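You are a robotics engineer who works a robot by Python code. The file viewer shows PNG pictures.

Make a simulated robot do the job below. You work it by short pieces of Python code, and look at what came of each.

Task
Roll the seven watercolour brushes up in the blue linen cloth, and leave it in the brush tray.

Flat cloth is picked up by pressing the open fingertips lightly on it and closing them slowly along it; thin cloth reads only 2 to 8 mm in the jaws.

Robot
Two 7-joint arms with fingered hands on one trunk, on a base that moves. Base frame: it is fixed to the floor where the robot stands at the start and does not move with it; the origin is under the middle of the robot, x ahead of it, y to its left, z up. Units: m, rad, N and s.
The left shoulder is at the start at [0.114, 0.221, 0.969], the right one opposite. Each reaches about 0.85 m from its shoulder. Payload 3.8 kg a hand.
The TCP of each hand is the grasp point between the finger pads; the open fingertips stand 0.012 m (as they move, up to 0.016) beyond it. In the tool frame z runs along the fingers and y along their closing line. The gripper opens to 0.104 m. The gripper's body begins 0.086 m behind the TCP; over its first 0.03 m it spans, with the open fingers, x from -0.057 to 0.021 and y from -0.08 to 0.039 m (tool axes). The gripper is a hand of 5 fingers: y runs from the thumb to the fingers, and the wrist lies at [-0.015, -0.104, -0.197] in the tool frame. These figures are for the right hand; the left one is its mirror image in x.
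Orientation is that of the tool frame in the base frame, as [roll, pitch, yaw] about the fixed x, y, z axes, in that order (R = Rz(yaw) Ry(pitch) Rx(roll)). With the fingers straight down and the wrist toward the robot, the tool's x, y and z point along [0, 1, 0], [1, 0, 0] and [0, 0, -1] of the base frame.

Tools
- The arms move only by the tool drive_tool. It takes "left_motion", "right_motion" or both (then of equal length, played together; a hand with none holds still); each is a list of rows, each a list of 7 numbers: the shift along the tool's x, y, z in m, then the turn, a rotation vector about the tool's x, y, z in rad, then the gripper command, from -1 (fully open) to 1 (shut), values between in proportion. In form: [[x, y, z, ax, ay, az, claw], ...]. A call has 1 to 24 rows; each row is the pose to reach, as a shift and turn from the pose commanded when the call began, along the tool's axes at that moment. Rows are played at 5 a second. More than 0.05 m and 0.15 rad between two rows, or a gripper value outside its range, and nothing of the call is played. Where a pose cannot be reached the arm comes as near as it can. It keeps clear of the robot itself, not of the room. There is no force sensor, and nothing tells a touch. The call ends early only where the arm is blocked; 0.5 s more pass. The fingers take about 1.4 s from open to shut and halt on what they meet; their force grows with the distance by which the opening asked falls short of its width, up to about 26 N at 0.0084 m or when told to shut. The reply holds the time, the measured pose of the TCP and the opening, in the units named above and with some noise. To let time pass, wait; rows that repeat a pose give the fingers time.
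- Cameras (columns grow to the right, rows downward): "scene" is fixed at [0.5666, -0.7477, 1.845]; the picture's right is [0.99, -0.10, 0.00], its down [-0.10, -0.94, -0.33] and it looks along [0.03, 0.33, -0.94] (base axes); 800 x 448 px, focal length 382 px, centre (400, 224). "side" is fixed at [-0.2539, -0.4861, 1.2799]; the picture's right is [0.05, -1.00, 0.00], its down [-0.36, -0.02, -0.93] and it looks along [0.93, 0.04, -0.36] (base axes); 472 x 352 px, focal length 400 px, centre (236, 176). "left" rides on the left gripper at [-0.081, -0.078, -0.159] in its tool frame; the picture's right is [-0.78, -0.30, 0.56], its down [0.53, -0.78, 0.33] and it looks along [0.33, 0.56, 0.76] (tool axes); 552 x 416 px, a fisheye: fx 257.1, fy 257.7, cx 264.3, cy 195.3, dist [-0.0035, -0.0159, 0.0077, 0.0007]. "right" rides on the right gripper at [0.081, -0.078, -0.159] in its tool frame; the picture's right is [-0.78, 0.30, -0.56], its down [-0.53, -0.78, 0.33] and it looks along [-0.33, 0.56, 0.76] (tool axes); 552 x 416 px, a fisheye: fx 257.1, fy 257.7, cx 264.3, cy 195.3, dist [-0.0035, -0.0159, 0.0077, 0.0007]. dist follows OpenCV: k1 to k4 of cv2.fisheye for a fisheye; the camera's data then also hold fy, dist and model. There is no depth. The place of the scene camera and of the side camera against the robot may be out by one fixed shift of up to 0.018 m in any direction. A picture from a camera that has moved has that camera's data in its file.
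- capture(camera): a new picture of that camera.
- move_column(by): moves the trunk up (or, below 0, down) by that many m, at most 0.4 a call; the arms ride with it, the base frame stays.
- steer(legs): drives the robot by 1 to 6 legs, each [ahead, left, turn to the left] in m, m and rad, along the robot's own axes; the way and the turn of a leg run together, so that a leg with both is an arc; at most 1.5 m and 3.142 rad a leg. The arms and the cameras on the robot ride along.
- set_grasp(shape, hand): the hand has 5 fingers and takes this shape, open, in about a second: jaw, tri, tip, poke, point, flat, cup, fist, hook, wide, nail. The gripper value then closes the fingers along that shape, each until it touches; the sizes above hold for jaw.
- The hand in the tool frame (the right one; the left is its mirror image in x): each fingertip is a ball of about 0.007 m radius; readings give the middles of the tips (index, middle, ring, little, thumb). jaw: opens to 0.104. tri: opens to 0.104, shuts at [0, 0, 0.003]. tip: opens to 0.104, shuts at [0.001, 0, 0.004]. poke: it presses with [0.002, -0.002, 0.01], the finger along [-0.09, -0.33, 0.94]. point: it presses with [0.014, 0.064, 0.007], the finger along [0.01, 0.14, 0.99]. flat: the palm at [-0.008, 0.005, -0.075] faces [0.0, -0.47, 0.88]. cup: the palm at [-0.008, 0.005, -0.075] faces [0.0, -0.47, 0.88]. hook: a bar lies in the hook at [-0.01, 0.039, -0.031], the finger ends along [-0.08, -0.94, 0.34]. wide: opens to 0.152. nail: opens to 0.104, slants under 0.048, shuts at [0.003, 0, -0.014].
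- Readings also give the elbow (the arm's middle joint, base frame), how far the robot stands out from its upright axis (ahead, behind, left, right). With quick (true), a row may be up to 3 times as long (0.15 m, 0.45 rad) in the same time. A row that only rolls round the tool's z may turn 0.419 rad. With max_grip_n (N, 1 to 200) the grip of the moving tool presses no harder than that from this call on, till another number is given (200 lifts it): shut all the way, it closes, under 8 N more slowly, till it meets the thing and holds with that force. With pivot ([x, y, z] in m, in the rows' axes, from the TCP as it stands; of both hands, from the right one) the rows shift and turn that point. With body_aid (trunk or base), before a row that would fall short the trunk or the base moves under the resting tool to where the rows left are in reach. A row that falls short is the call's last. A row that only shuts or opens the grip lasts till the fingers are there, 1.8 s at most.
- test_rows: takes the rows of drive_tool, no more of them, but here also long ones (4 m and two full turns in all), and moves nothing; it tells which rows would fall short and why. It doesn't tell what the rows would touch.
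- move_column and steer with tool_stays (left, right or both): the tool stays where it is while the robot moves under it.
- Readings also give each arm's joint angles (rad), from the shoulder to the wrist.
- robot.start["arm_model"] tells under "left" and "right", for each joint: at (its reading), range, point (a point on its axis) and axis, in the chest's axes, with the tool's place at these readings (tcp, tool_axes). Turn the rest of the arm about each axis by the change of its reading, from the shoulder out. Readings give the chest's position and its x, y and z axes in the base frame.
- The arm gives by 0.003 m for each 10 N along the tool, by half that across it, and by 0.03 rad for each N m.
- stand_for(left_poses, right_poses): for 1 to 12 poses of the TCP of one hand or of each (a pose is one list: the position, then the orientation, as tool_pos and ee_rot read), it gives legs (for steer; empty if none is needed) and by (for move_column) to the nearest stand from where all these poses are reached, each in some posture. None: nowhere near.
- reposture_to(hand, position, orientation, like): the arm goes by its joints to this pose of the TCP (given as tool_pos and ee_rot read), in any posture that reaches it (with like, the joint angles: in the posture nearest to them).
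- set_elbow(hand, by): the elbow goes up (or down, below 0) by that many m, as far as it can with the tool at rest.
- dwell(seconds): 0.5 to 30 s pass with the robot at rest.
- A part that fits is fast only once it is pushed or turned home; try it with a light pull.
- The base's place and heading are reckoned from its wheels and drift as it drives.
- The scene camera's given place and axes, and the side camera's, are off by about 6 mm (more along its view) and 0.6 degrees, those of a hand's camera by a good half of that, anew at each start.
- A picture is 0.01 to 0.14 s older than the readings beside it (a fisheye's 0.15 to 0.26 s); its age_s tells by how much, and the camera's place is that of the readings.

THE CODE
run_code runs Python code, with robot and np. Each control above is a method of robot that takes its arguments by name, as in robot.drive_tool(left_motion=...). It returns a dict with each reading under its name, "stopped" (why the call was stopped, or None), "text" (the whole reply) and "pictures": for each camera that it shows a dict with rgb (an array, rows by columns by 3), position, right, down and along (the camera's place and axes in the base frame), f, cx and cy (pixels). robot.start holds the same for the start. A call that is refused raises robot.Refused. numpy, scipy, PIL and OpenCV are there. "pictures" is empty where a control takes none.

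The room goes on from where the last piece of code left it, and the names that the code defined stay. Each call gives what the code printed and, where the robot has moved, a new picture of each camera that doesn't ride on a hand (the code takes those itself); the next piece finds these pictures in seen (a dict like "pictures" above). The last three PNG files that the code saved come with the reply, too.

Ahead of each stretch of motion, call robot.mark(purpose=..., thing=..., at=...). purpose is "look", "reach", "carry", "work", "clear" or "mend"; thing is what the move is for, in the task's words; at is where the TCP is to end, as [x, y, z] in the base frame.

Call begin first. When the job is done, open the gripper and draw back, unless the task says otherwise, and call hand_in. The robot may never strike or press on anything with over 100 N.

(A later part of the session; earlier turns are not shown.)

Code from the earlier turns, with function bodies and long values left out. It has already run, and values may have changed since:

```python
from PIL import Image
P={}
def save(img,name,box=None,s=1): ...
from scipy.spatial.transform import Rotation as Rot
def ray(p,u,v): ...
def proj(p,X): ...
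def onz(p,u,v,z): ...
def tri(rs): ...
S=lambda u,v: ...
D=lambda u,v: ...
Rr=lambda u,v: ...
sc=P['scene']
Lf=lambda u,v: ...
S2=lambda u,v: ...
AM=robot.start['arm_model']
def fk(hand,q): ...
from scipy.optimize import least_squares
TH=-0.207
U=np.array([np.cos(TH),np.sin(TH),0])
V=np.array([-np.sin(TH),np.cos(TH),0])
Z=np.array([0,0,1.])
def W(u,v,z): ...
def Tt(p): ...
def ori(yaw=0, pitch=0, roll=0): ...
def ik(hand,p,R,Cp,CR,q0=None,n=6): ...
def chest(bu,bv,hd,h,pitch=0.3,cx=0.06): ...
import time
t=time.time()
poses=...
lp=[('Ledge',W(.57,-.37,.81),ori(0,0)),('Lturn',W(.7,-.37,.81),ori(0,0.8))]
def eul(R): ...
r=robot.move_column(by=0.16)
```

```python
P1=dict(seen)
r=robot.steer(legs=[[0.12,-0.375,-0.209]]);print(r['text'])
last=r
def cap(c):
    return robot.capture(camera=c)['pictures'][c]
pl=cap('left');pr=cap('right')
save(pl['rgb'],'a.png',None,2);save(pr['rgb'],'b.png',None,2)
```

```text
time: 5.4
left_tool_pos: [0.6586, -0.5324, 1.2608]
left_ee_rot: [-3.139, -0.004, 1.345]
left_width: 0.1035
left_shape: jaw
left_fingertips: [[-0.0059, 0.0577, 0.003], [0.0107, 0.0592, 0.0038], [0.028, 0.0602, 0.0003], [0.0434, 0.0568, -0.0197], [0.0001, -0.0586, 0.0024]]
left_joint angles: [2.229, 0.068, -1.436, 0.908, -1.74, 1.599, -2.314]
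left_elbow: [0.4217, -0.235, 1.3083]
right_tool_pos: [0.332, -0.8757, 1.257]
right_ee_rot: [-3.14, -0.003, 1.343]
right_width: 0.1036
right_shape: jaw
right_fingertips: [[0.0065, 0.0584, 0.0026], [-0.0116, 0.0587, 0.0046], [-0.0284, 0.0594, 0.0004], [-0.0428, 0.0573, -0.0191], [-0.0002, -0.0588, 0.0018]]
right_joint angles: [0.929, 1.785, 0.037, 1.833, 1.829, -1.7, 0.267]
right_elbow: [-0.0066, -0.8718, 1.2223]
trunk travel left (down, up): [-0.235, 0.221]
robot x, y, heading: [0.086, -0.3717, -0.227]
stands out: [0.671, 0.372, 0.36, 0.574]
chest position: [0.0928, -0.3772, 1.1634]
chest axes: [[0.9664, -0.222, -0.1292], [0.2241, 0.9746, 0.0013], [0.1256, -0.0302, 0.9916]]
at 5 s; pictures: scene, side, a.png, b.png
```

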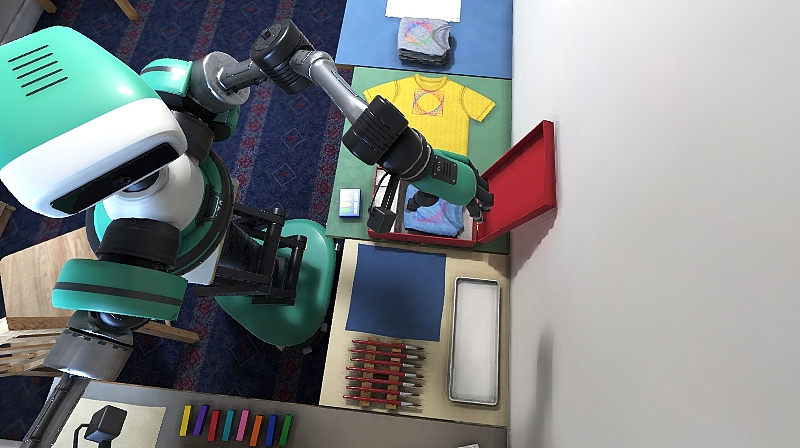

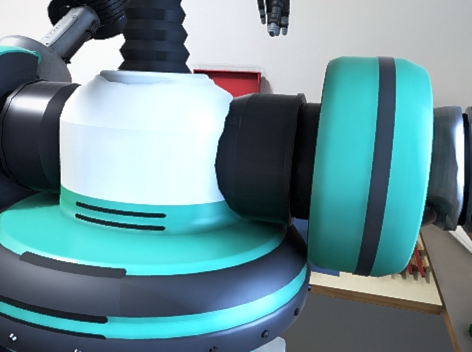

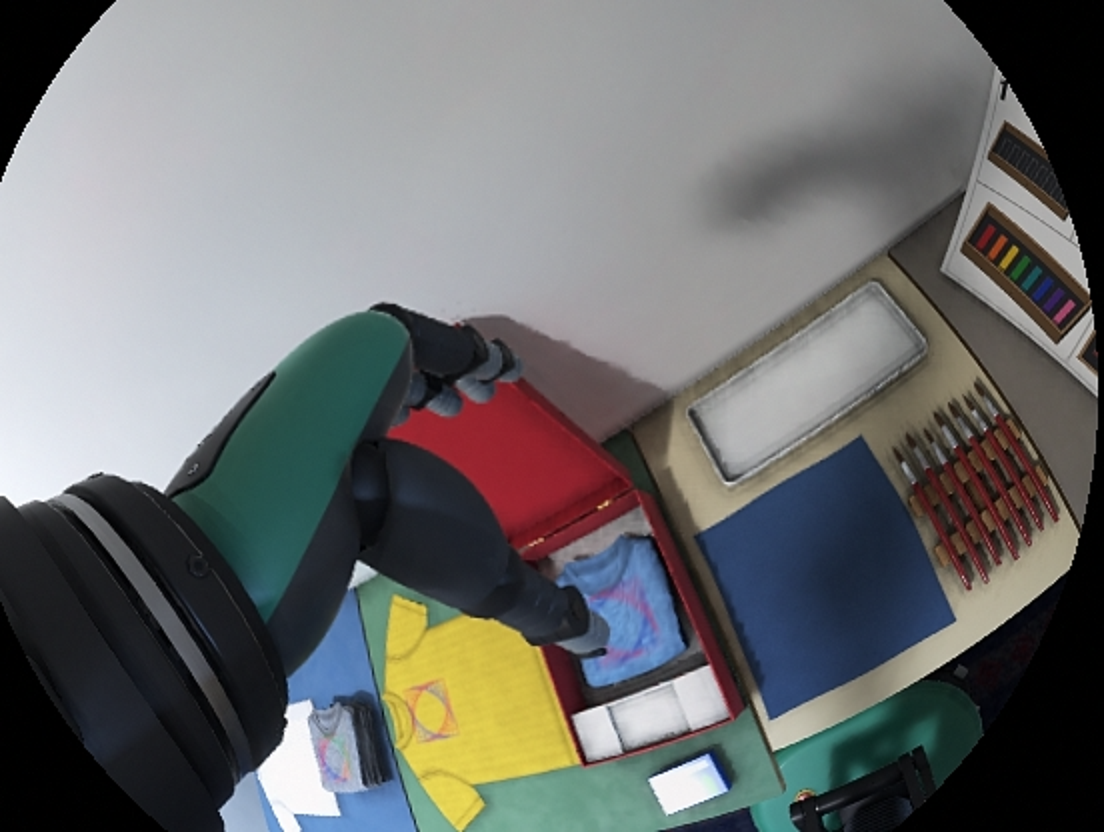

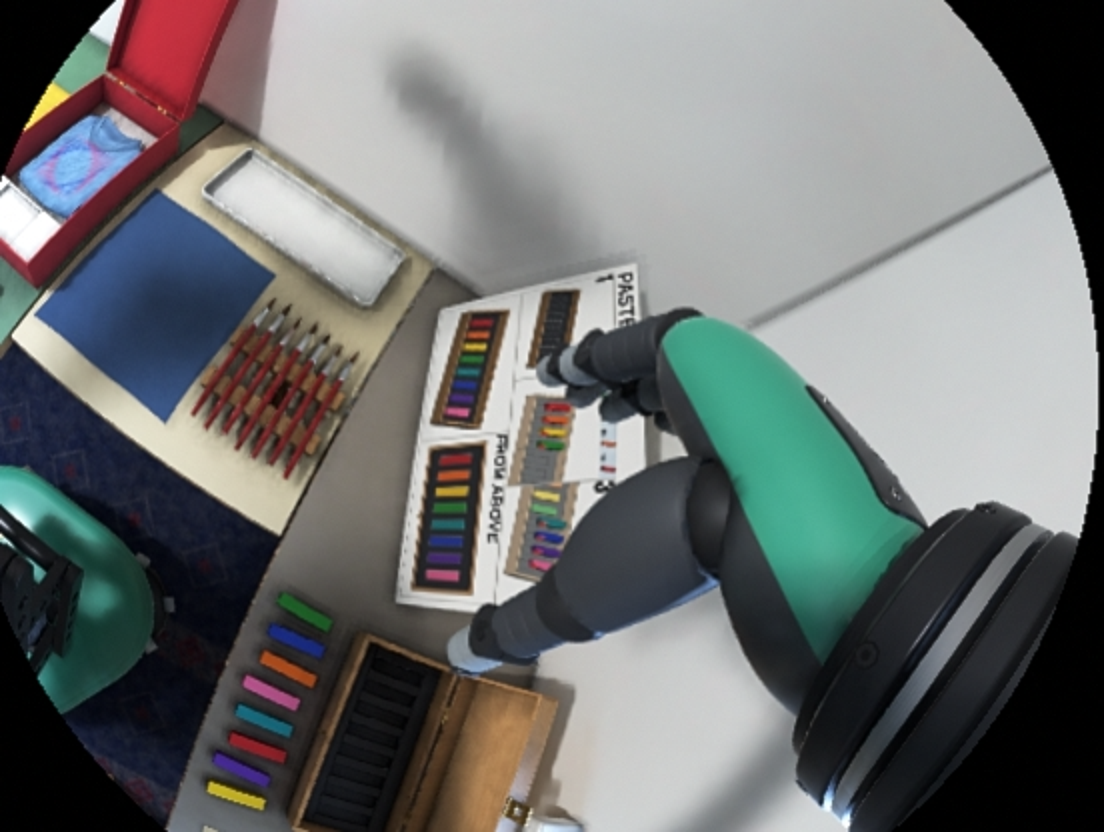

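```python
L=lambda u,v:ray(pl,u/2-.5,v/2-.5)
Rr=lambda u,v:ray(pr,u/2-.5,v/2-.5)
def show(n,rs):
    X,e=tri(rs);print(n,Tt(X),np.round(e,4))
show('cloth FL',[L(696,537),Rr(160,189)])
show('cloth FR',[L(862,436),Rr(275,275)])
show('cloth NR',[L(955,622),Rr(167,421)])
show('cloth NL',[L(770,719),Rr(36,313)])
show('table FR',[L(888,253),Rr(437,268)])
show('card bottom far',[L(943,272),Rr(440,308)])
show('card top far',[L(997,66),Rr(637,263)])
print('card bottom near',Tt(onz(pr,396/2,603/2,0.8)))
show('butt1',[L(968,588),Rr(192,414)])
show('butt7',[L(1057,521),Rr(285,478)])
show('tip1',[L(893,447),Rr(275,298)])
show('tip7',[L(977,379),Rr(357,352)])
save(pr['rgb'],'a.png',(80,135,200,255),8)
save(pl['rgb'],'b.png',(430,180,550,300),8)
```

```text
cloth FL [ 0.8052 -0.3336  0.801 ] [0.0019 0.0019]
cloth FR [ 0.7967 -0.567   0.8013] [0.0014 0.0014]
cloth NR [ 0.55   -0.5596  0.7988] [0.0008 0.0008]
cloth NL [ 0.5573 -0.3222  0.8013] [0.0011 0.0011]
table FR [ 0.975  -0.7576  0.7925] [0.0005 0.0005]
card bottom far [ 0.8964 -0.7909  0.8117] [0.0005 0.0005]
card top far [ 0.9466 -0.9413  1.0471] [0.0109 0.0109]
card bottom near [ 0.4941 -0.9074  0.8   ]
butt1 [ 0.5742 -0.5859  0.8087] [0.0023 0.0023]
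butt7 [ 0.5679 -0.7201  0.8096] [0.0013 0.0013]
tip1 [ 0.7618 -0.5894  0.8115] [0.0018 0.0018]
tip7 [ 0.7596 -0.7232  0.8179] [0.0039 0.0039]
at 5 s; pictures: a.png, b.png
```

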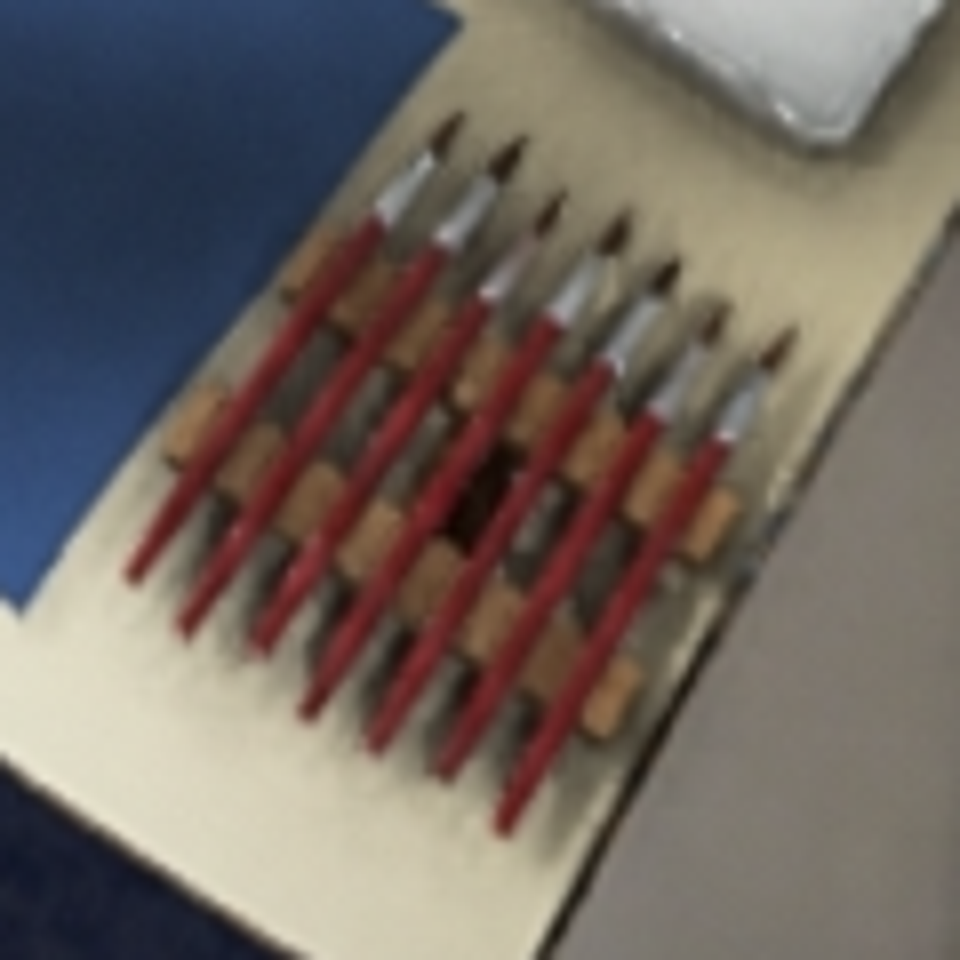

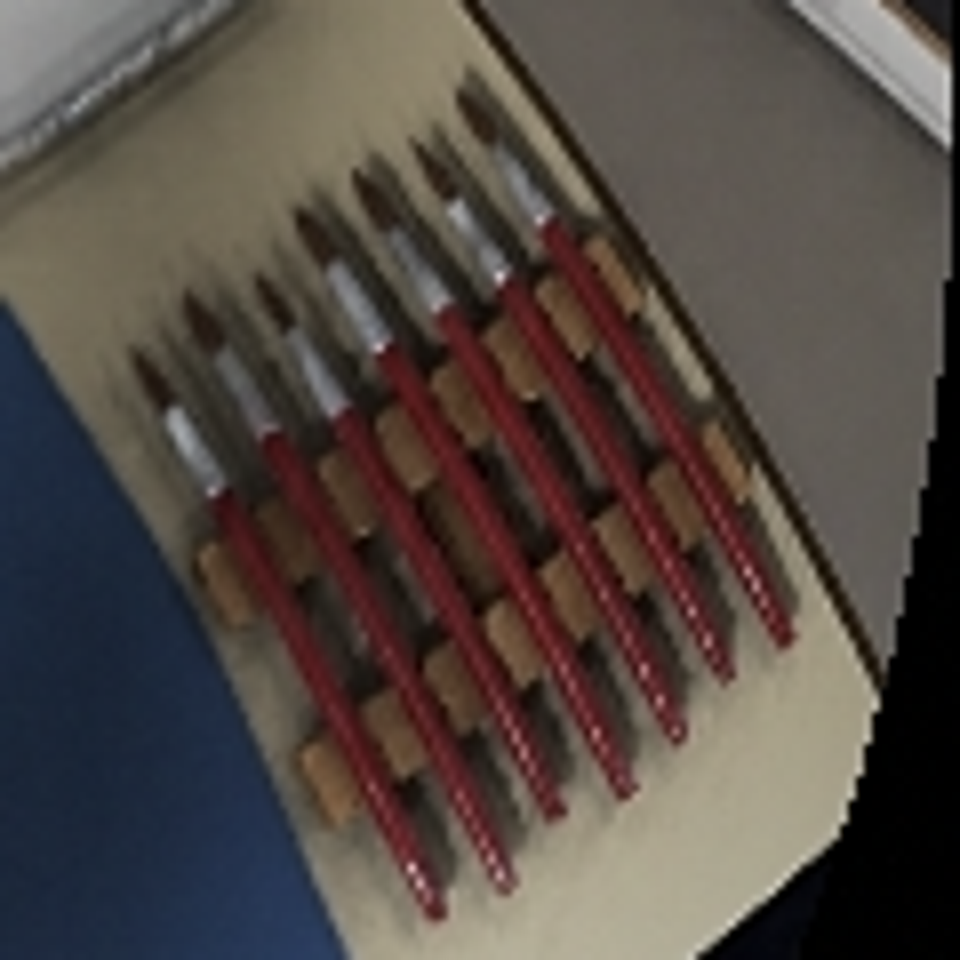

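```python
from scipy.spatial.transform import Slerp
CMD={}
def meas(r,h): return np.array(r[h+'_tool_pos']),Rot.from_euler('xyz',r[h+'_ee_rot']).as_matrix()
def sync(r,hs=('left','right')):
    for h in hs:
        p,R=meas(r,h); CMD[h]=[p,R,CMD[h][2] if h in CMD else -1.]
def G(w): return float(np.clip(1-2*w/0.104,-1,1))
def seg(p0,R0,g0,p1,R1,g1,step=0.04,ast=0.13,n=None,ease=False):
    ang=np.linalg.norm(Rot.from_matrix(R0.T@R1).as_rotvec())
    if n is None: n=int(max(1,np.ceil(np.linalg.norm(p1-p0)/step-1e-6),np.ceil(ang/ast-1e-6)))
    rv=Rot.from_matrix(R0.T@R1).as_rotvec();out=[]
    for i in range(1,n+1):
        s=i/n
        out.append((p0+(p1-p0)*s,R0@Rot.from_rotvec(rv*s).as_matrix(),g0+(g1-g0)*s))
    return out
def path(h,wps):
    p,R,g=CMD[h];out=[]
    for w in wps:
        p1=np.array(w.get('p',p));R1=w.get('R',R);g1=w.get('g',g)
        out+=seg(p,R,g,p1,R1,g1,w.get('step',0.04),w.get('ast',0.13),w.get('n'))
        p,R,g=p1,R1,g1
    return out
def rows(h,poses):
    p0,R0,_=CMD[h]
    return [[*map(float,R0.T@(p-p0)),*map(float,Rot.from_matrix(R0.T@R).as_rotvec()),float(g)] for p,R,g in poses]
def report(r,hs):
    for h in hs:
        p,R=meas(r,h)
        print(h,'t',r['time'],'at',Tt(p),'err',Tt(p-CMD[h][0]),'rot err',Rot.from_matrix(CMD[h][1].T@R).as_rotvec().round(3),'w',r[h+'_width'],'q',r[h+'_joint angles'],'elbow',Tt(r[h+'_elbow']).round(2))
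def play(right=None,left=None,quiet=False,**kw):
    global last
    d={h:list(v) for h,v in (('right',right),('left',left)) if v}
    n=max(len(v) for v in d.values())
    for v in d.values(): v+= [v[-1]]*(n-len(v))
    nc=int(np.ceil(n/24));sz=int(np.ceil(n/nc))
    for i in range(0,n,sz):
        r=robot.drive_tool(**{h+'_motion':rows(h,v[i:i+sz]) for h,v in d.items()},**kw)
        last=r
        for h,v in d.items(): CMD[h]=list(v[i:i+sz][-1])
        if r['stopped']:
            print('STOPPED',r['stopped']);print(r['text']);report(r,d);sync(r,d);return r
    if not quiet: report(r,d)
    return r
def test(h,poses):
    k=poses if len(poses)<=24 else [poses[int(round(i))] for i in np.linspace(0,len(poses)-1,24)]
    print(robot.test_rows(**{h+'_motion':rows(h,k)})['text'])
sync(last)
pp=path('right',[dict(p=W(.665,-.587,.87),R=ori(np.pi/2),g=G(.02))])
print(len(pp));test('right',pp)
```

```text
13
every row is in reach
right fingertips at the last pose, as now bent (base frame): [[0.536, -0.651, 0.868], [0.553, -0.654, 0.867], [0.57, -0.657, 0.871], [0.584, -0.662, 0.89], [0.518, -0.767, 0.869]]
at 5 s; pictures: scene, side
```

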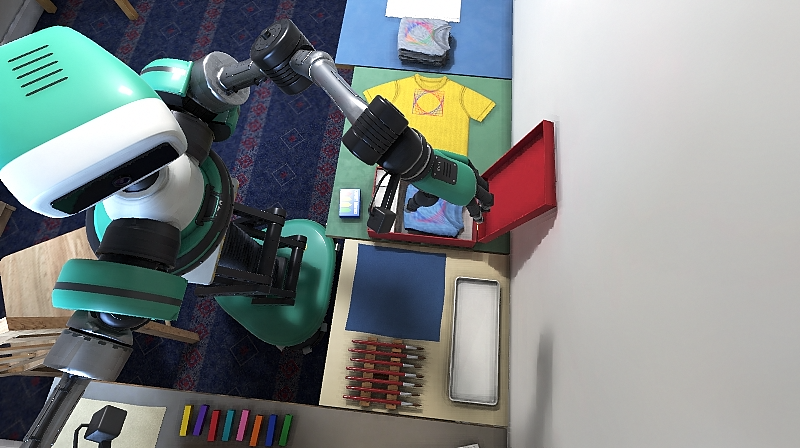

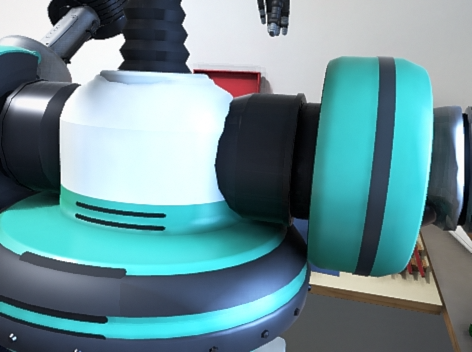

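```python
robot.mark(purpose='reach',thing='watercolour brush 1',at=list(W(.657,-.587,.817)))
r=robot.set_grasp(shape='tri',hand='right');print(r['right_fingertips'],r['right_width'])
pp=path('right',[dict(p=W(.657,-.587,.865),R=ori(np.pi/2),g=G(.02))])
r=play(pp);print(r['right_fingertips'],r['chest position'])
pl=cap('left');pr=cap('right')
save(pl['rgb'],'a.png',None,2);save(pr['rgb'],'b.png',None,2)
```

```text
[[0.0088, 0.0586, 0.0034], [-0.0096, 0.0585, 0.0036], [-0.0255, -0.0084, -0.0496], [-0.0373, -0.0088, -0.0554], [-0.0002, -0.0588, 0.0018]] 0.1021
right t 9.4 at [ 0.6605 -0.5818  0.8666] err [0.0035 0.0052 0.0016] rot err [ 0.004  0.006 -0.005] w 0.0217 q [1.051, 0.929, -0.927, 1.491, 1.791, -1.388, -1.204] elbow [ 0.36 -0.79  1.06]
[[0.0079, 0.0165, 0.0036], [-0.0096, 0.0148, 0.0029], [-0.0245, -0.0076, -0.0561], [-0.036, -0.0084, -0.0617], [0.0014, -0.0141, 0.0027]] [0.0933, -0.3731, 1.1633]
at 9 s; pictures: scene, side, a.png, b.png
```

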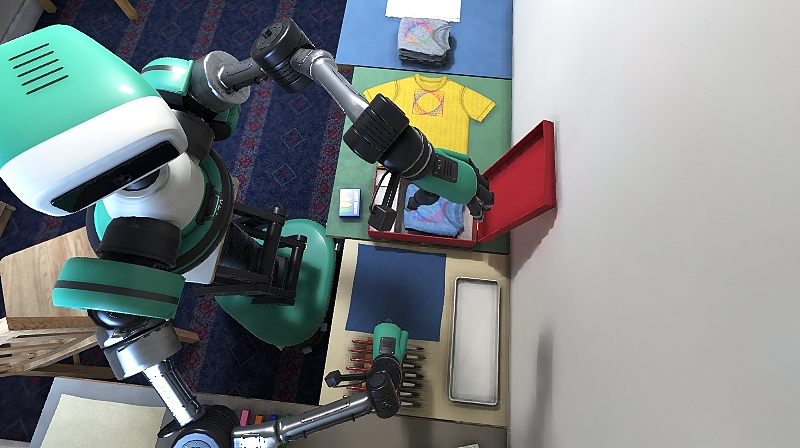

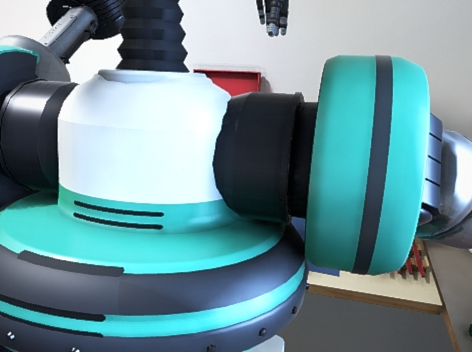

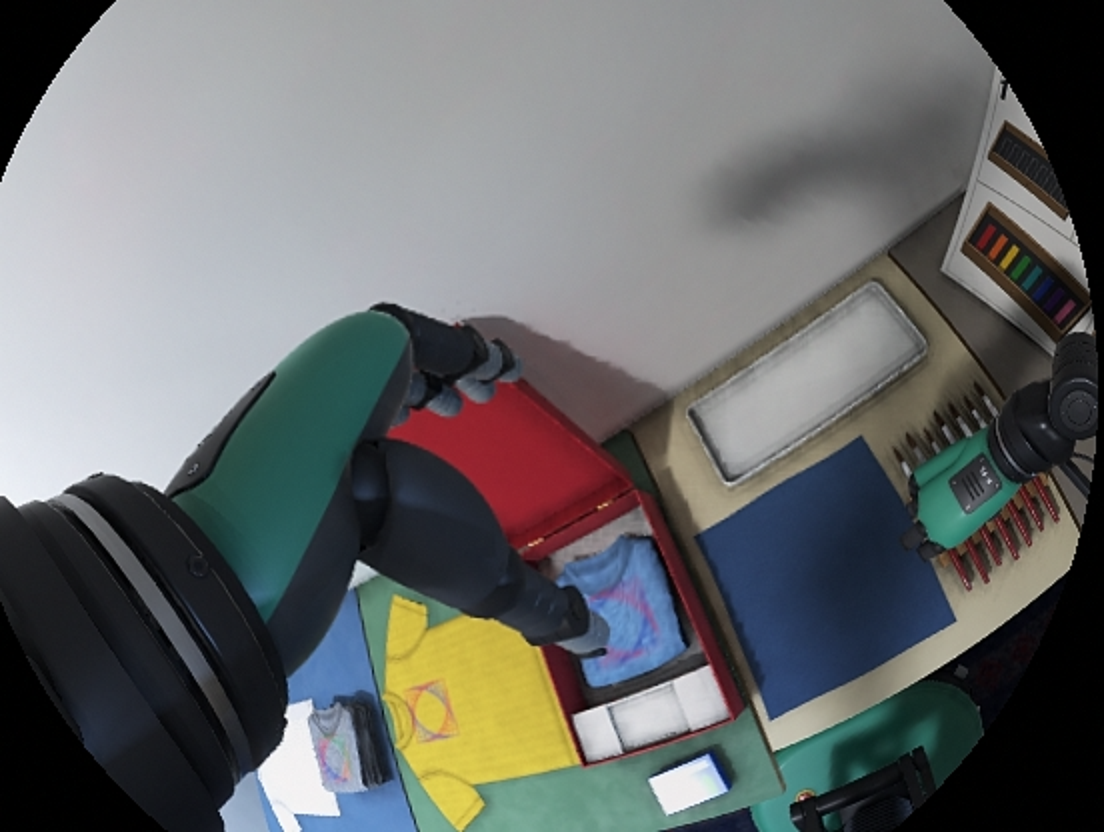

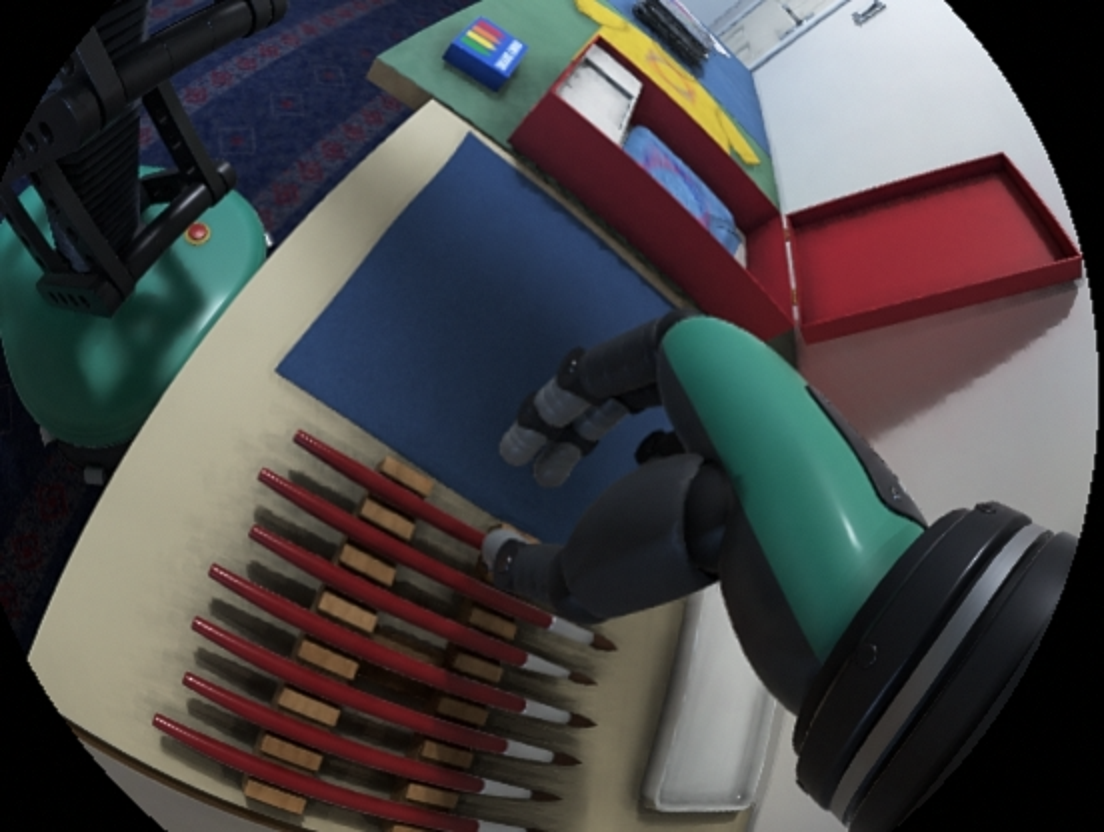

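```python
from PIL import ImageDraw
r=robot.capture(camera='right');print(r['text'])
def avg(h,n=6):
    ps=[];Rs=[]
    for i in range(n):
        r=robot.capture(camera=h);p,R=meas(r,h);ps.append(p);Rs.append(R)
    return np.mean(ps,0),Rot.from_matrix(Rs).mean().as_matrix(),np.std(ps,0)
def overlay(p,pts,name,box=None,s=4,circ=None):
    img=p['rgb']
    if box is None: box=(0,0,img.shape[1],img.shape[0])
    im=Image.fromarray(img[box[1]:box[3],box[0]:box[2]]);im=im.resize((im.width*s,im.height*s),Image.BICUBIC)
    d=ImageDraw.Draw(im)
    for i,X in enumerate(pts):
        u,v=(proj(p,X)-box[:2]+.5)*s
        rr=3 if circ is None else circ/np.linalg.norm(np.array(X)-p['position'])*p['f']*s
        d.ellipse([u-rr,v-rr,u+rr,v+rr],outline=(255,255,0))
    im.save(name)
p,R=meas(last,'right')
tips=[p+R@np.array(t) for t in last['right_fingertips']]
overlay(pr,[tips[0],tips[1],tips[4]],'a.png',(200,160,340,320),8,0.007)
save(pr['rgb'],'b.png',(60,190,320,416),5)
```

```text
taken
at 9 s; pictures: a.png, b.png
```

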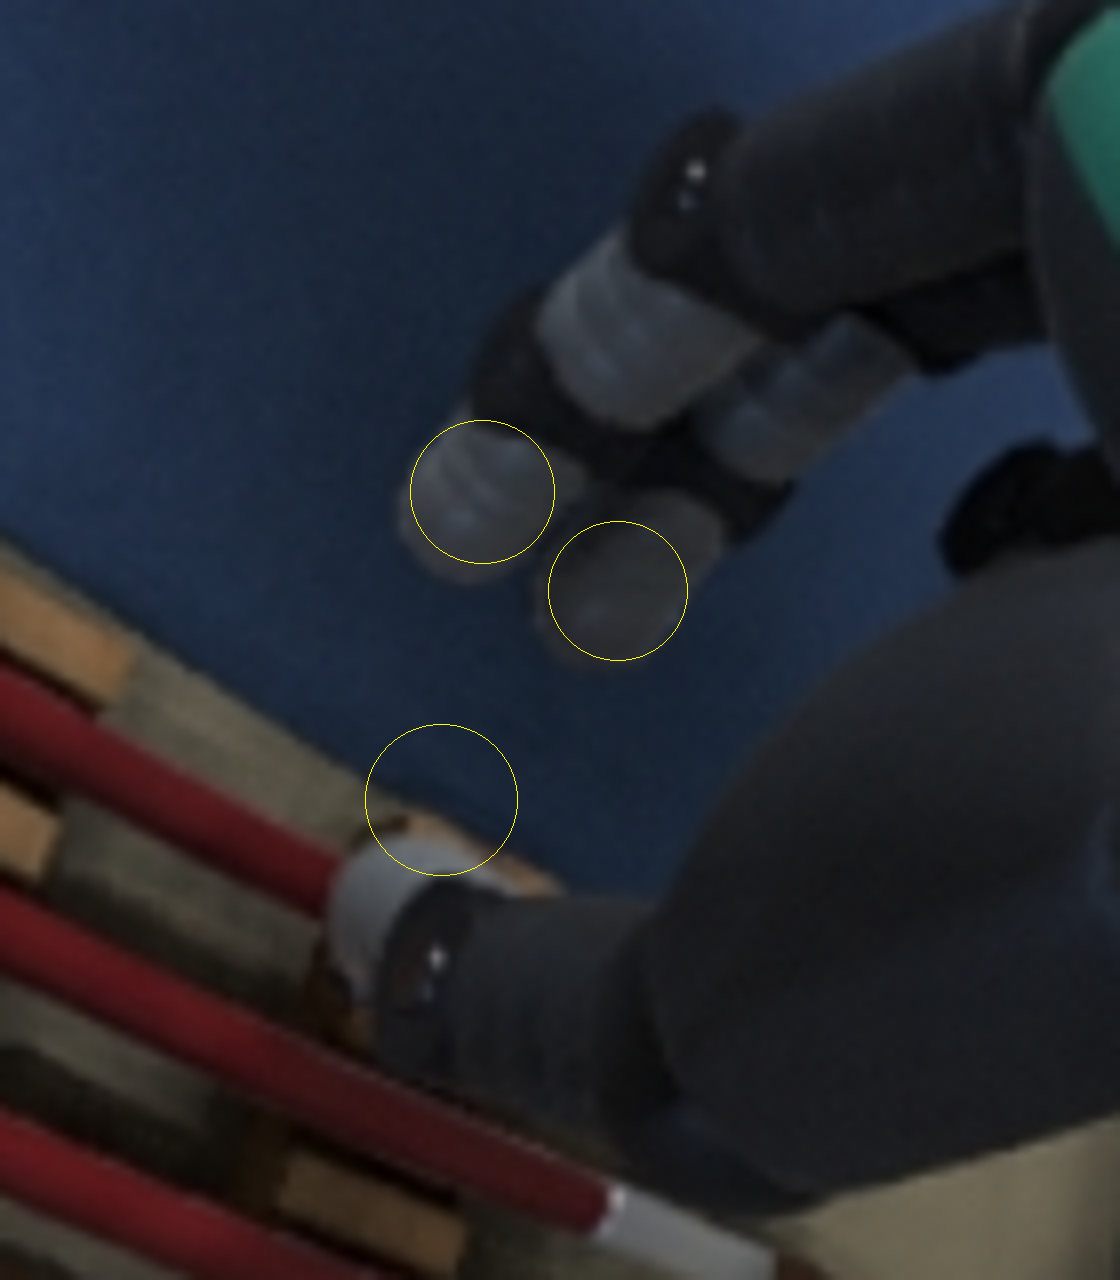

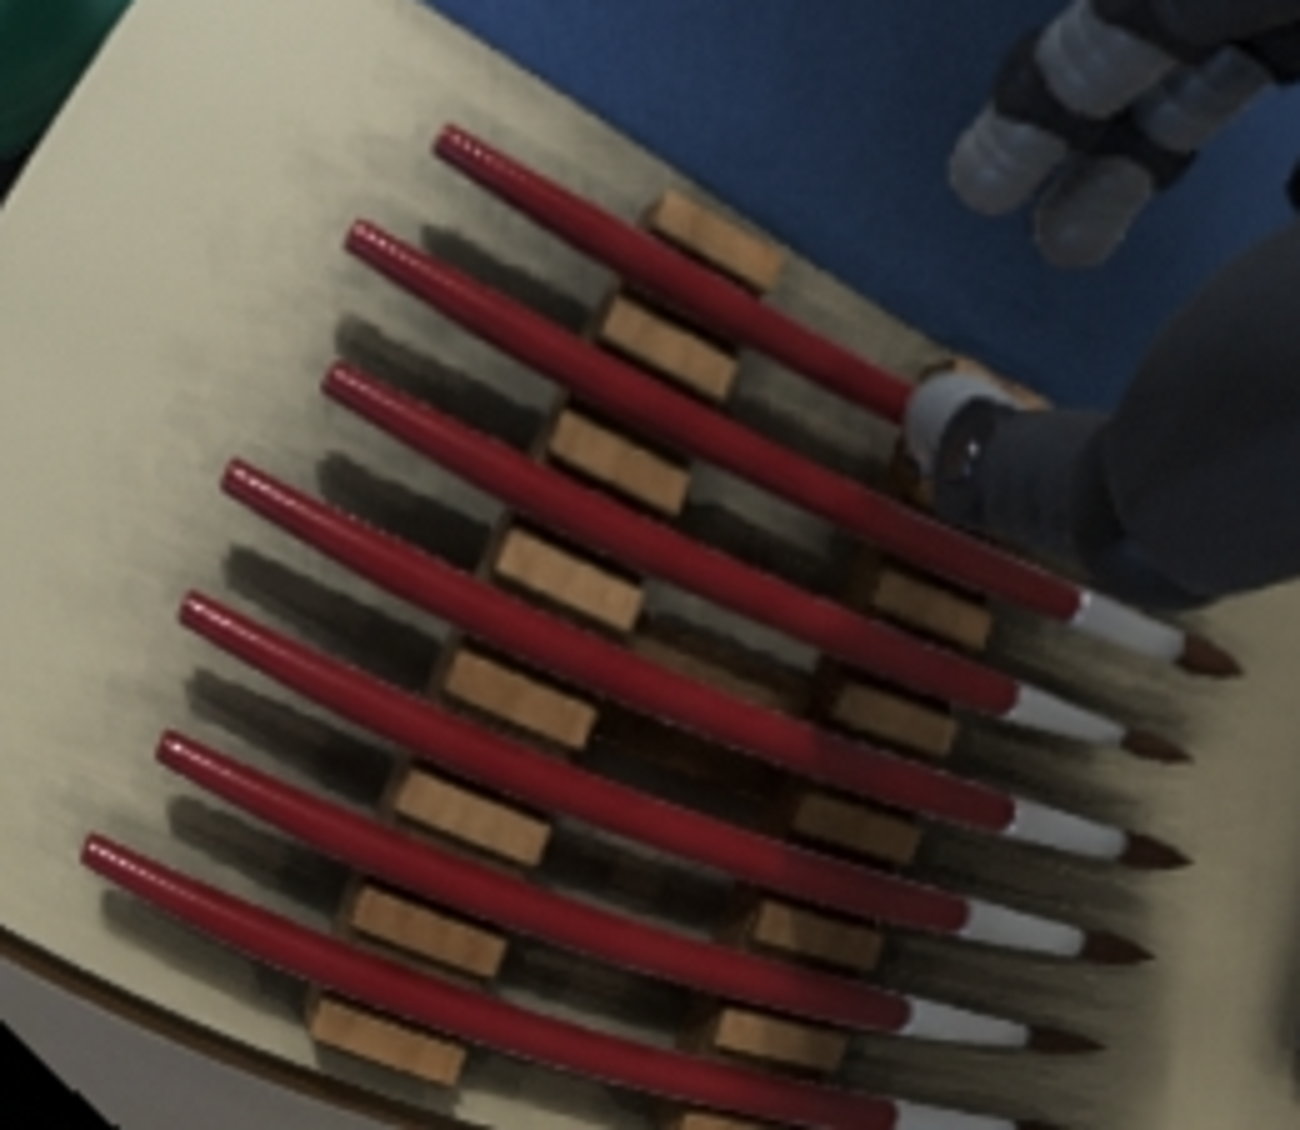

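```python
r=robot.capture(camera='right');print([k for k in r])
pr2=r['pictures']['right'];print(pr2['position'],pr['position'],pr2['age_s'])
overlay(pr2,[tips[0],tips[1],tips[4]],'a.png',(200,160,340,320),8,0.007)
print(p+R@np.array([0.081,-0.078,-0.159]))
```

```text
['stopped', 'text', 'taken', 'pictures']
[ 0.4312 -0.7645  1.0246] [ 0.4312 -0.7645  1.0246] 0.225
[ 0.4329 -0.7649  1.0264]
at 9 s; pictures: a.png
```

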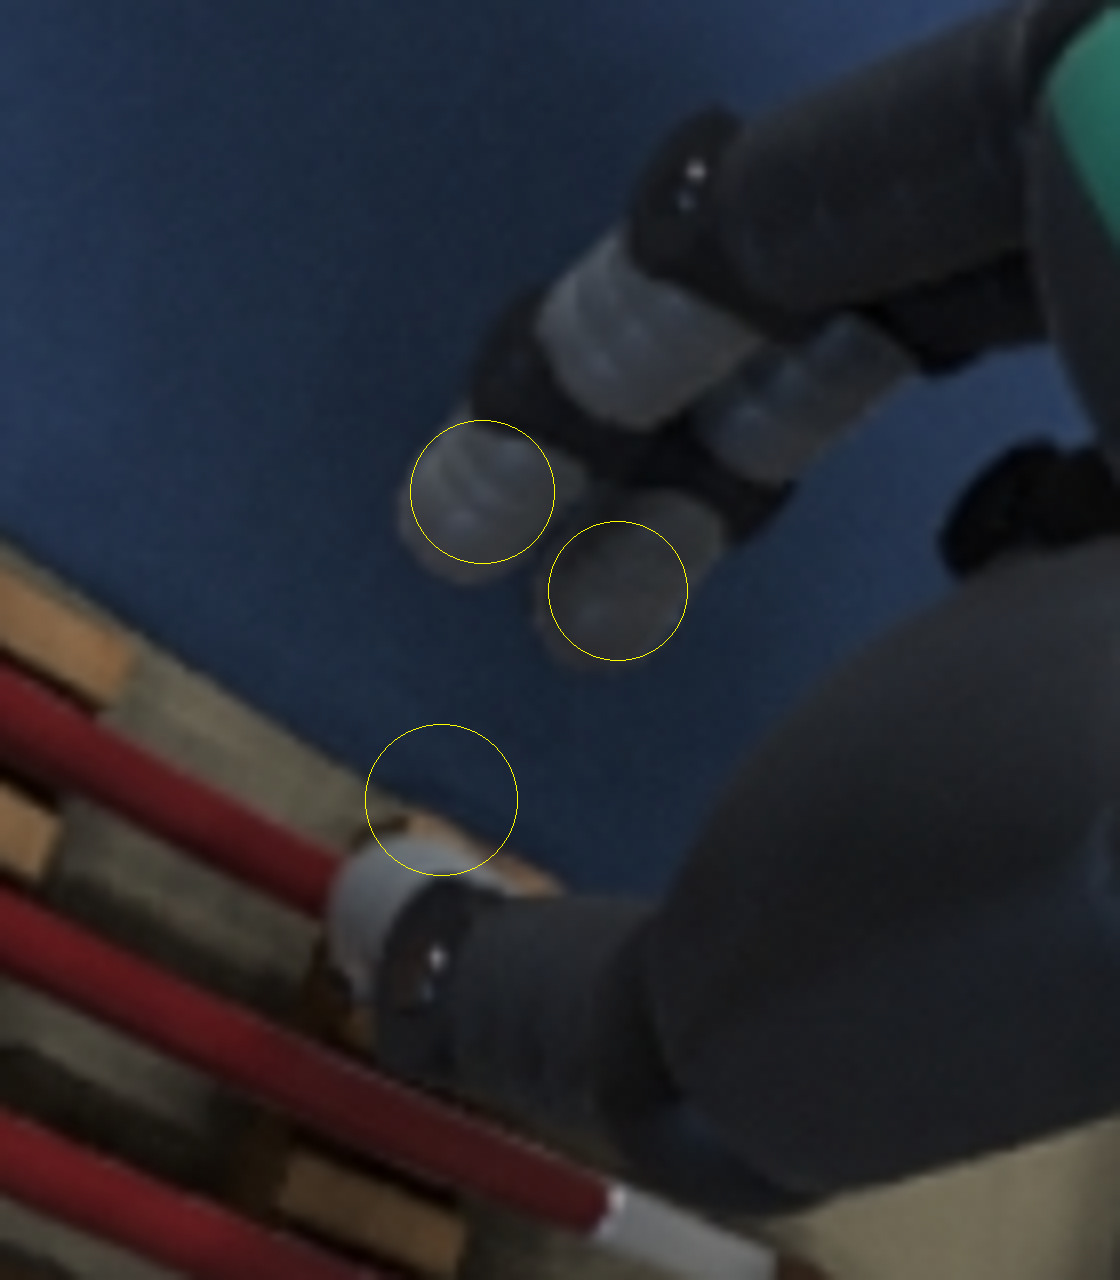

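```python
p0,R0=meas(robot.start,'right')
t0=[p0+R0@np.array(t) for t in robot.start['right_fingertips']]
overlay(P['right'],t0,'a.png',(190,140,360,360),6,0.007)
print(R0.T@(P['right']['position']-p0), R.T@(pr['position']-p))
print(R0.T@P['right']['along'],R.T@pr['along'])
time.sleep(1.0)
pr2=cap('right');print(pr2['position'],pr2['age_s'])
overlay(pr2,[tips[0],tips[1],tips[4]],'b.png',(200,160,340,320),6,0.007)
```

```text
[ 0.0814 -0.0794 -0.1574] [ 0.0827 -0.0779 -0.1572]
[-0.3328  0.5557  0.7619] [-0.3343  0.555   0.7616]
[ 0.4312 -0.7645  1.0246] 0.225
at 9 s; pictures: a.png, b.png
```

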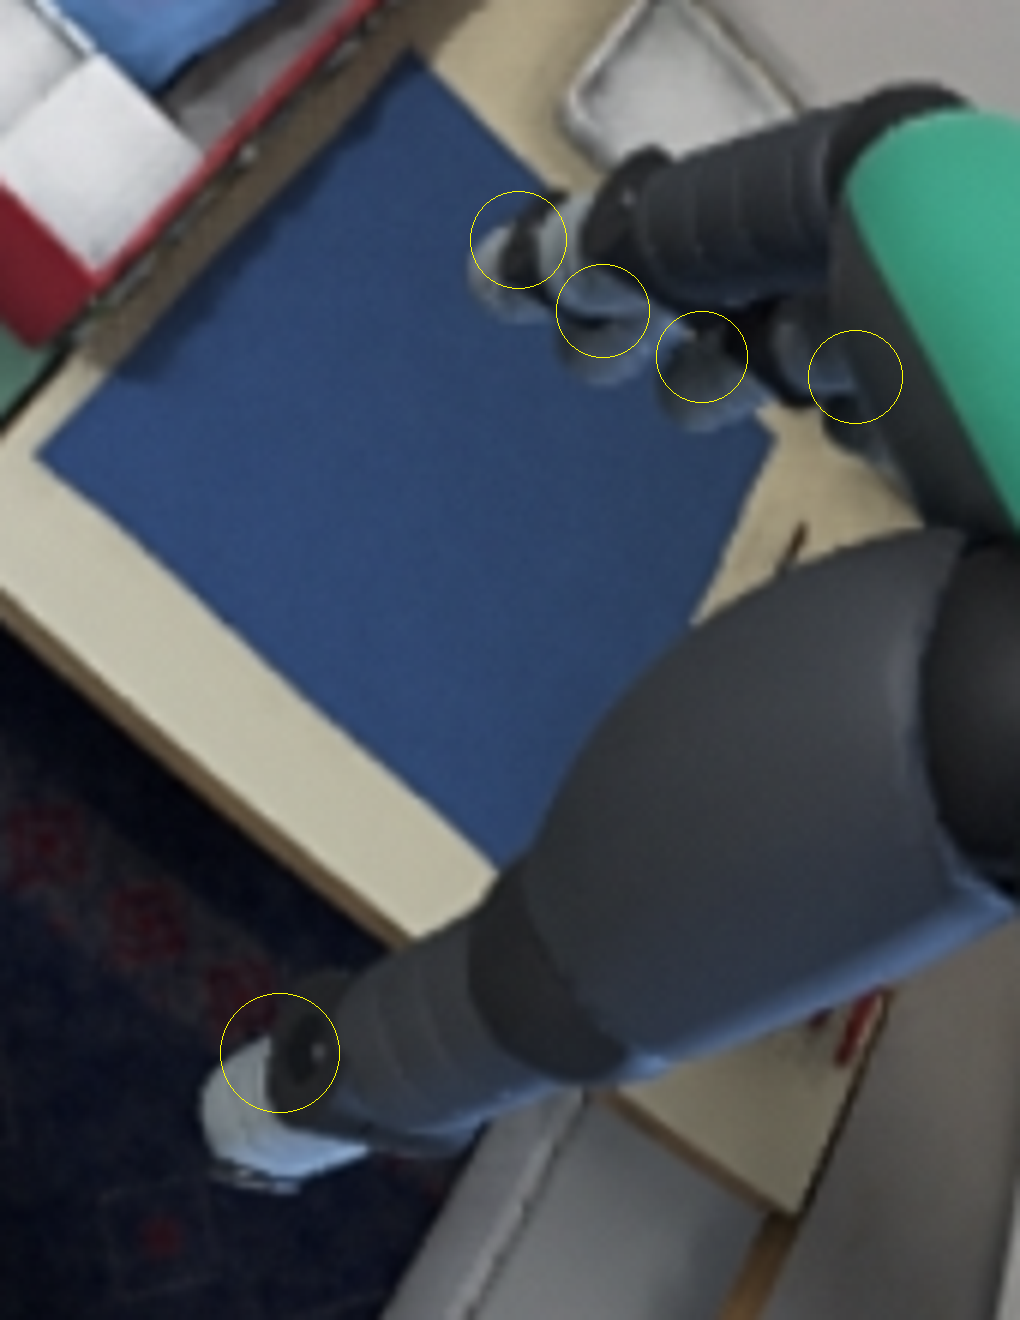

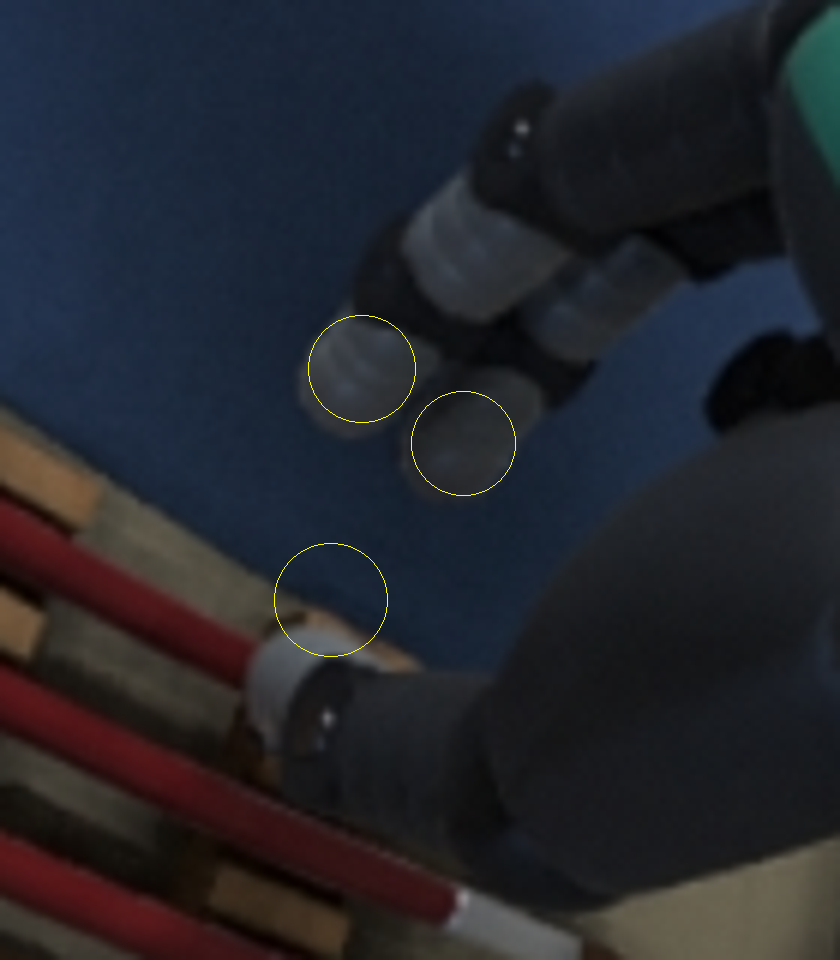

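```python
PIC=[]
def snap(h):
    q=cap(h);q=dict(q);q['tool']=meas(last,h);q['tips']=last[h+'_fingertips'];q['w']=last[h+'_width'];q['h']=h;PIC.append(q);return q
A=snap('right');AL=snap('left')
butts=[(441,138),(353,231),(330,376),(229,473),(187,605),(163,745),(88,846)]
ferr=[None,(1082,607),(1013,701),(1010,816),(966,919),(907,1018),(895,1118)]
tipsb=[None,(1243,676),(1195,760),(1194,862),(1156,957),(1105,1047),None]
cv=lambda a:(60+a[0]/5-.5,190+a[1]/5-.5)
lb=[(437,917),(505,890),(557,815),(627,795),(680,740),(726,680),(786,642)]
lfe=[(218,495),(270,435),(342,415),(386,350),(447,310),(505,280),(547,220)]
cl=lambda a:(430+a[0]/8-.5,180+a[1]/8-.5)
for z in (0.812,):
    for b in butts: print(Tt(onz(A,*cv(b),z)))
for b,l in zip(butts,lb): show('butt',[ray(A,*cv(b)),ray(AL,*cl(l))])
for b,l in zip(ferr,lfe):
    if b: show('ferr',[ray(A,*cv(b)),ray(AL,*cl(l))])
sb=[(262,605),(243,651),(251,696),(231,741),(229,787),(231,835),(216,883)]
print([Tt(onz(sc,300+a/5-.5,220+b/5-.5,.812))[1].round(4) for a,b in sb])
show('cloth NR',[ray(A,276/2-.5,371/2-.5),ray(AL,955/2-.5,622/2-.5)])
show('cloth NL',[ray(A,469/2-.5,131/2-.5),ray(AL,770/2-.5,719/2-.5)])
print(Tt(A['position']),Tt(AL['position']))
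```

```text
[ 0.5782 -0.5928  0.812 ]
[ 0.5732 -0.6146  0.812 ]
[ 0.5812 -0.6372  0.812 ]
[ 0.5738 -0.6595  0.812 ]
[ 0.5767 -0.6817  0.812 ]
[ 0.5819 -0.7044  0.812 ]
[ 0.5769 -0.7266  0.812 ]
butt [ 0.5753 -0.5886  0.8017] [0.003 0.003]
butt [ 0.5694 -0.6108  0.7995] [0.0037 0.0037]
butt [ 0.5779 -0.6346  0.8016] [0.0037 0.0037]
butt [ 0.5693 -0.6575  0.8003] [0.0047 0.0047]
butt [ 0.5723 -0.6797  0.8036] [0.0052 0.0052]
butt [ 0.5778 -0.7001  0.8116] [0.006 0.006]
butt [ 0.5742 -0.7188  0.8218] [0.0053 0.0053]
ferr [ 0.7196 -0.6119  0.818 ] [0.0039 0.0039]
ferr [ 0.7111 -0.6338  0.8184] [0.0042 0.0042]
ferr [ 0.7172 -0.6551  0.8211] [0.004 0.004]
ferr [ 0.7141 -0.6766  0.824 ] [0.0035 0.0035]
ferr [ 0.7094 -0.6974  0.8245] [0.0037 0.0037]
ferr [ 0.7139 -0.7179  0.8264] [0.0028 0.0028]
[np.float64(-0.5888), np.float64(-0.6122), np.float64(-0.6334), np.float64(-0.6557), np.float64(-0.6773), np.float64(-0.6992), np.float64(-0.7217)]
cloth NR [ 0.5491 -0.5603  0.7812] [0.0032 0.0032]
cloth NL [ 0.554  -0.3183  0.7892] [0.0017 0.0017]
[ 0.5791 -0.6596  1.0246] [ 0.6735 -0.4622  1.4191]
at 9 s; pictures: none, as the robot has not moved
```

```python
# correction of the right camera: shift in the tool frame so that the finger tips project where they are seen
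CORR={'right':dict(t=np.zeros(3),r=np.zeros(3)),'left':dict(t=np.zeros(3),r=np.zeros(3))}
def cc(q,c=None):
    c=c or CORR[q['h']];R=q['tool'][1];o=dict(q)
    M=R@Rot.from_rotvec(c['r']).as_matrix()@R.T
    o['position']=q['position']+R@c['t']
    for k in ('right','down','along'): o[k]=M@q[k]
    return o
P['right']['tool']=(p0,R0);P['right']['h']='right'
obs=[(P['right'],p0+R0@np.array([0.0065,0.0584,0.0026]),(190+515/6-.5,140+272/6-.5)),
     (P['right'],p0+R0@np.array([-0.0116,0.0587,0.0046]),(190+600/6-.5,140+337/6-.5)),
     (P['right'],p0+R0@np.array([-0.0284,0.0594,0.0004]),(190+702/6-.5,140+386/6-.5)),
     (A,p+R@np.array([0.008,0.0179,0.0036]),(200+470/8-.5,160+512/8-.5)),
     (A,p+R@np.array([-0.0096,0.0179,0.003]),(200+603/8-.5,160+602/8-.5))]
def f(x):
    c=dict(t=x[:3],r=x[3:])
    return np.r_[np.concatenate([proj(cc(q,c),X)-uv for q,X,uv in obs]),x[:3]/0.002,x[3:]/0.004]
s=least_squares(f,np.zeros(6));print(s.x,s.fun)
CORR['right']=dict(t=s.x[:3],r=s.x[3:])
Ac=cc(A)
for z in (0.812,0.816):
    bb=np.array([Tt(onz(Ac,*cv(b),z)) for b in butts]);print(z,bb[:,:2].T,np.diff(bb[:,1]).mean())
    print('ferr',np.array([Tt(onz(Ac,*cv(b),z)) for b in ferr if b])[:,:2].T)
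    print('tips',np.array([Tt(onz(Ac,*cv(b),z)) for b in tipsb if b])[:,:2].T)
    print('teeth',[Tt(onz(Ac,*cv(b),z))[:2] for b in [(608,315),(733,382),(505,550),(638,612),(878,586),(988,627),(797,812),(918,846)]])
```

```text
[ 0.0008  0.0028 -0.0015 -0.0017  0.0002 -0.0032] [-0.5483 -0.9541 -0.6252 -0.0875 -1.0673 -0.5262  0.6715  0.7076  1.5118
  0.0871  0.3834  1.4223 -0.7331 -0.4269  0.0395 -0.8116]
0.812 [[ 0.5772  0.5722  0.5803  0.573   0.5759  0.5812  0.5763]
 [-0.5891 -0.6111 -0.6339 -0.6563 -0.6787 -0.7015 -0.7238]] -0.0224489050880341
ferr [[ 0.7268  0.7183  0.7262  0.7246  0.7199  0.7253]
 [-0.6094 -0.6326 -0.6547 -0.6774 -0.7002 -0.722 ]]
tips [[ 0.7737  0.7671  0.7755  0.7735  0.7682]
 [-0.6102 -0.6316 -0.6536 -0.6765 -0.6988]]
teeth [array([ 0.617 , -0.6004]), array([ 0.6423, -0.5999]), array([ 0.6182, -0.6449]), array([ 0.643 , -0.6443]), array([ 0.6827, -0.6219]), array([ 0.7075, -0.6207]), array([ 0.6836, -0.6669]), array([ 0.7091, -0.6659])]
0.816 [[ 0.5772  0.5723  0.5803  0.5731  0.576   0.5812  0.5764]
 [-0.5903 -0.612  -0.6343 -0.6563 -0.6783 -0.7006 -0.7225]] -0.0220294182015429
ferr [[ 0.724   0.7157  0.7235  0.7219  0.7172  0.7226]
 [-0.6103 -0.633  -0.6548 -0.677  -0.6994 -0.7208]]
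tips [[ 0.7701  0.7636  0.7718  0.7698  0.7647]
 [-0.611  -0.6321 -0.6537 -0.6761 -0.698 ]]
teeth [array([ 0.6163, -0.6015]), array([ 0.6411, -0.6009]), array([ 0.6175, -0.6451]), array([ 0.6418, -0.6446]), array([ 0.6807, -0.6225]), array([ 0.7051, -0.6214]), array([ 0.6816, -0.6667]), array([ 0.7067, -0.6657])]
at 9 s; pictures: none, as the robot has not moved
```

```python
CMD['right'][0]=CMD['right'][0]+W(0.0025,0.005,0.0008)
BV=[-0.5895,-0.6113,-0.6335,-0.6555,-0.6776,-0.6998,-0.7217]
RP=ori(np.pi/2+0.008)
r=play(path('right',[dict(p=W(.6605,BV[0]+.003,.833),R=RP,g=G(.014),step=0.016)]));print(r['right_fingertips'])
B=snap('right')
pB,RB=meas(last,'right')
Bc=cc(B)
overlay(Bc,[W(u,v,.816) for v in BV for u in np.arange(.58,.77,.02)]+[pB+RB@np.array(t) for t in last['right_fingertips']],'a.png',(60,170,330,416),4)
```

```text
right t 10.5 at [ 0.6609 -0.5895  0.8333] err [ 0.0004 -0.003   0.0003] rot err [ 0.001  0.004 -0.001] w 0.0133 q [1.0, 0.913, -0.934, 1.438, 1.777, -1.353, -1.276] elbow [ 0.36 -0.79  1.05]
[[0.0076, 0.0139, 0.0039], [-0.0085, 0.0139, 0.0034], [-0.0245, -0.0069, -0.055], [-0.036, -0.0084, -0.0617], [0.0003, -0.015, 0.0031]]
at 10 s; pictures: scene, side, a.png
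```

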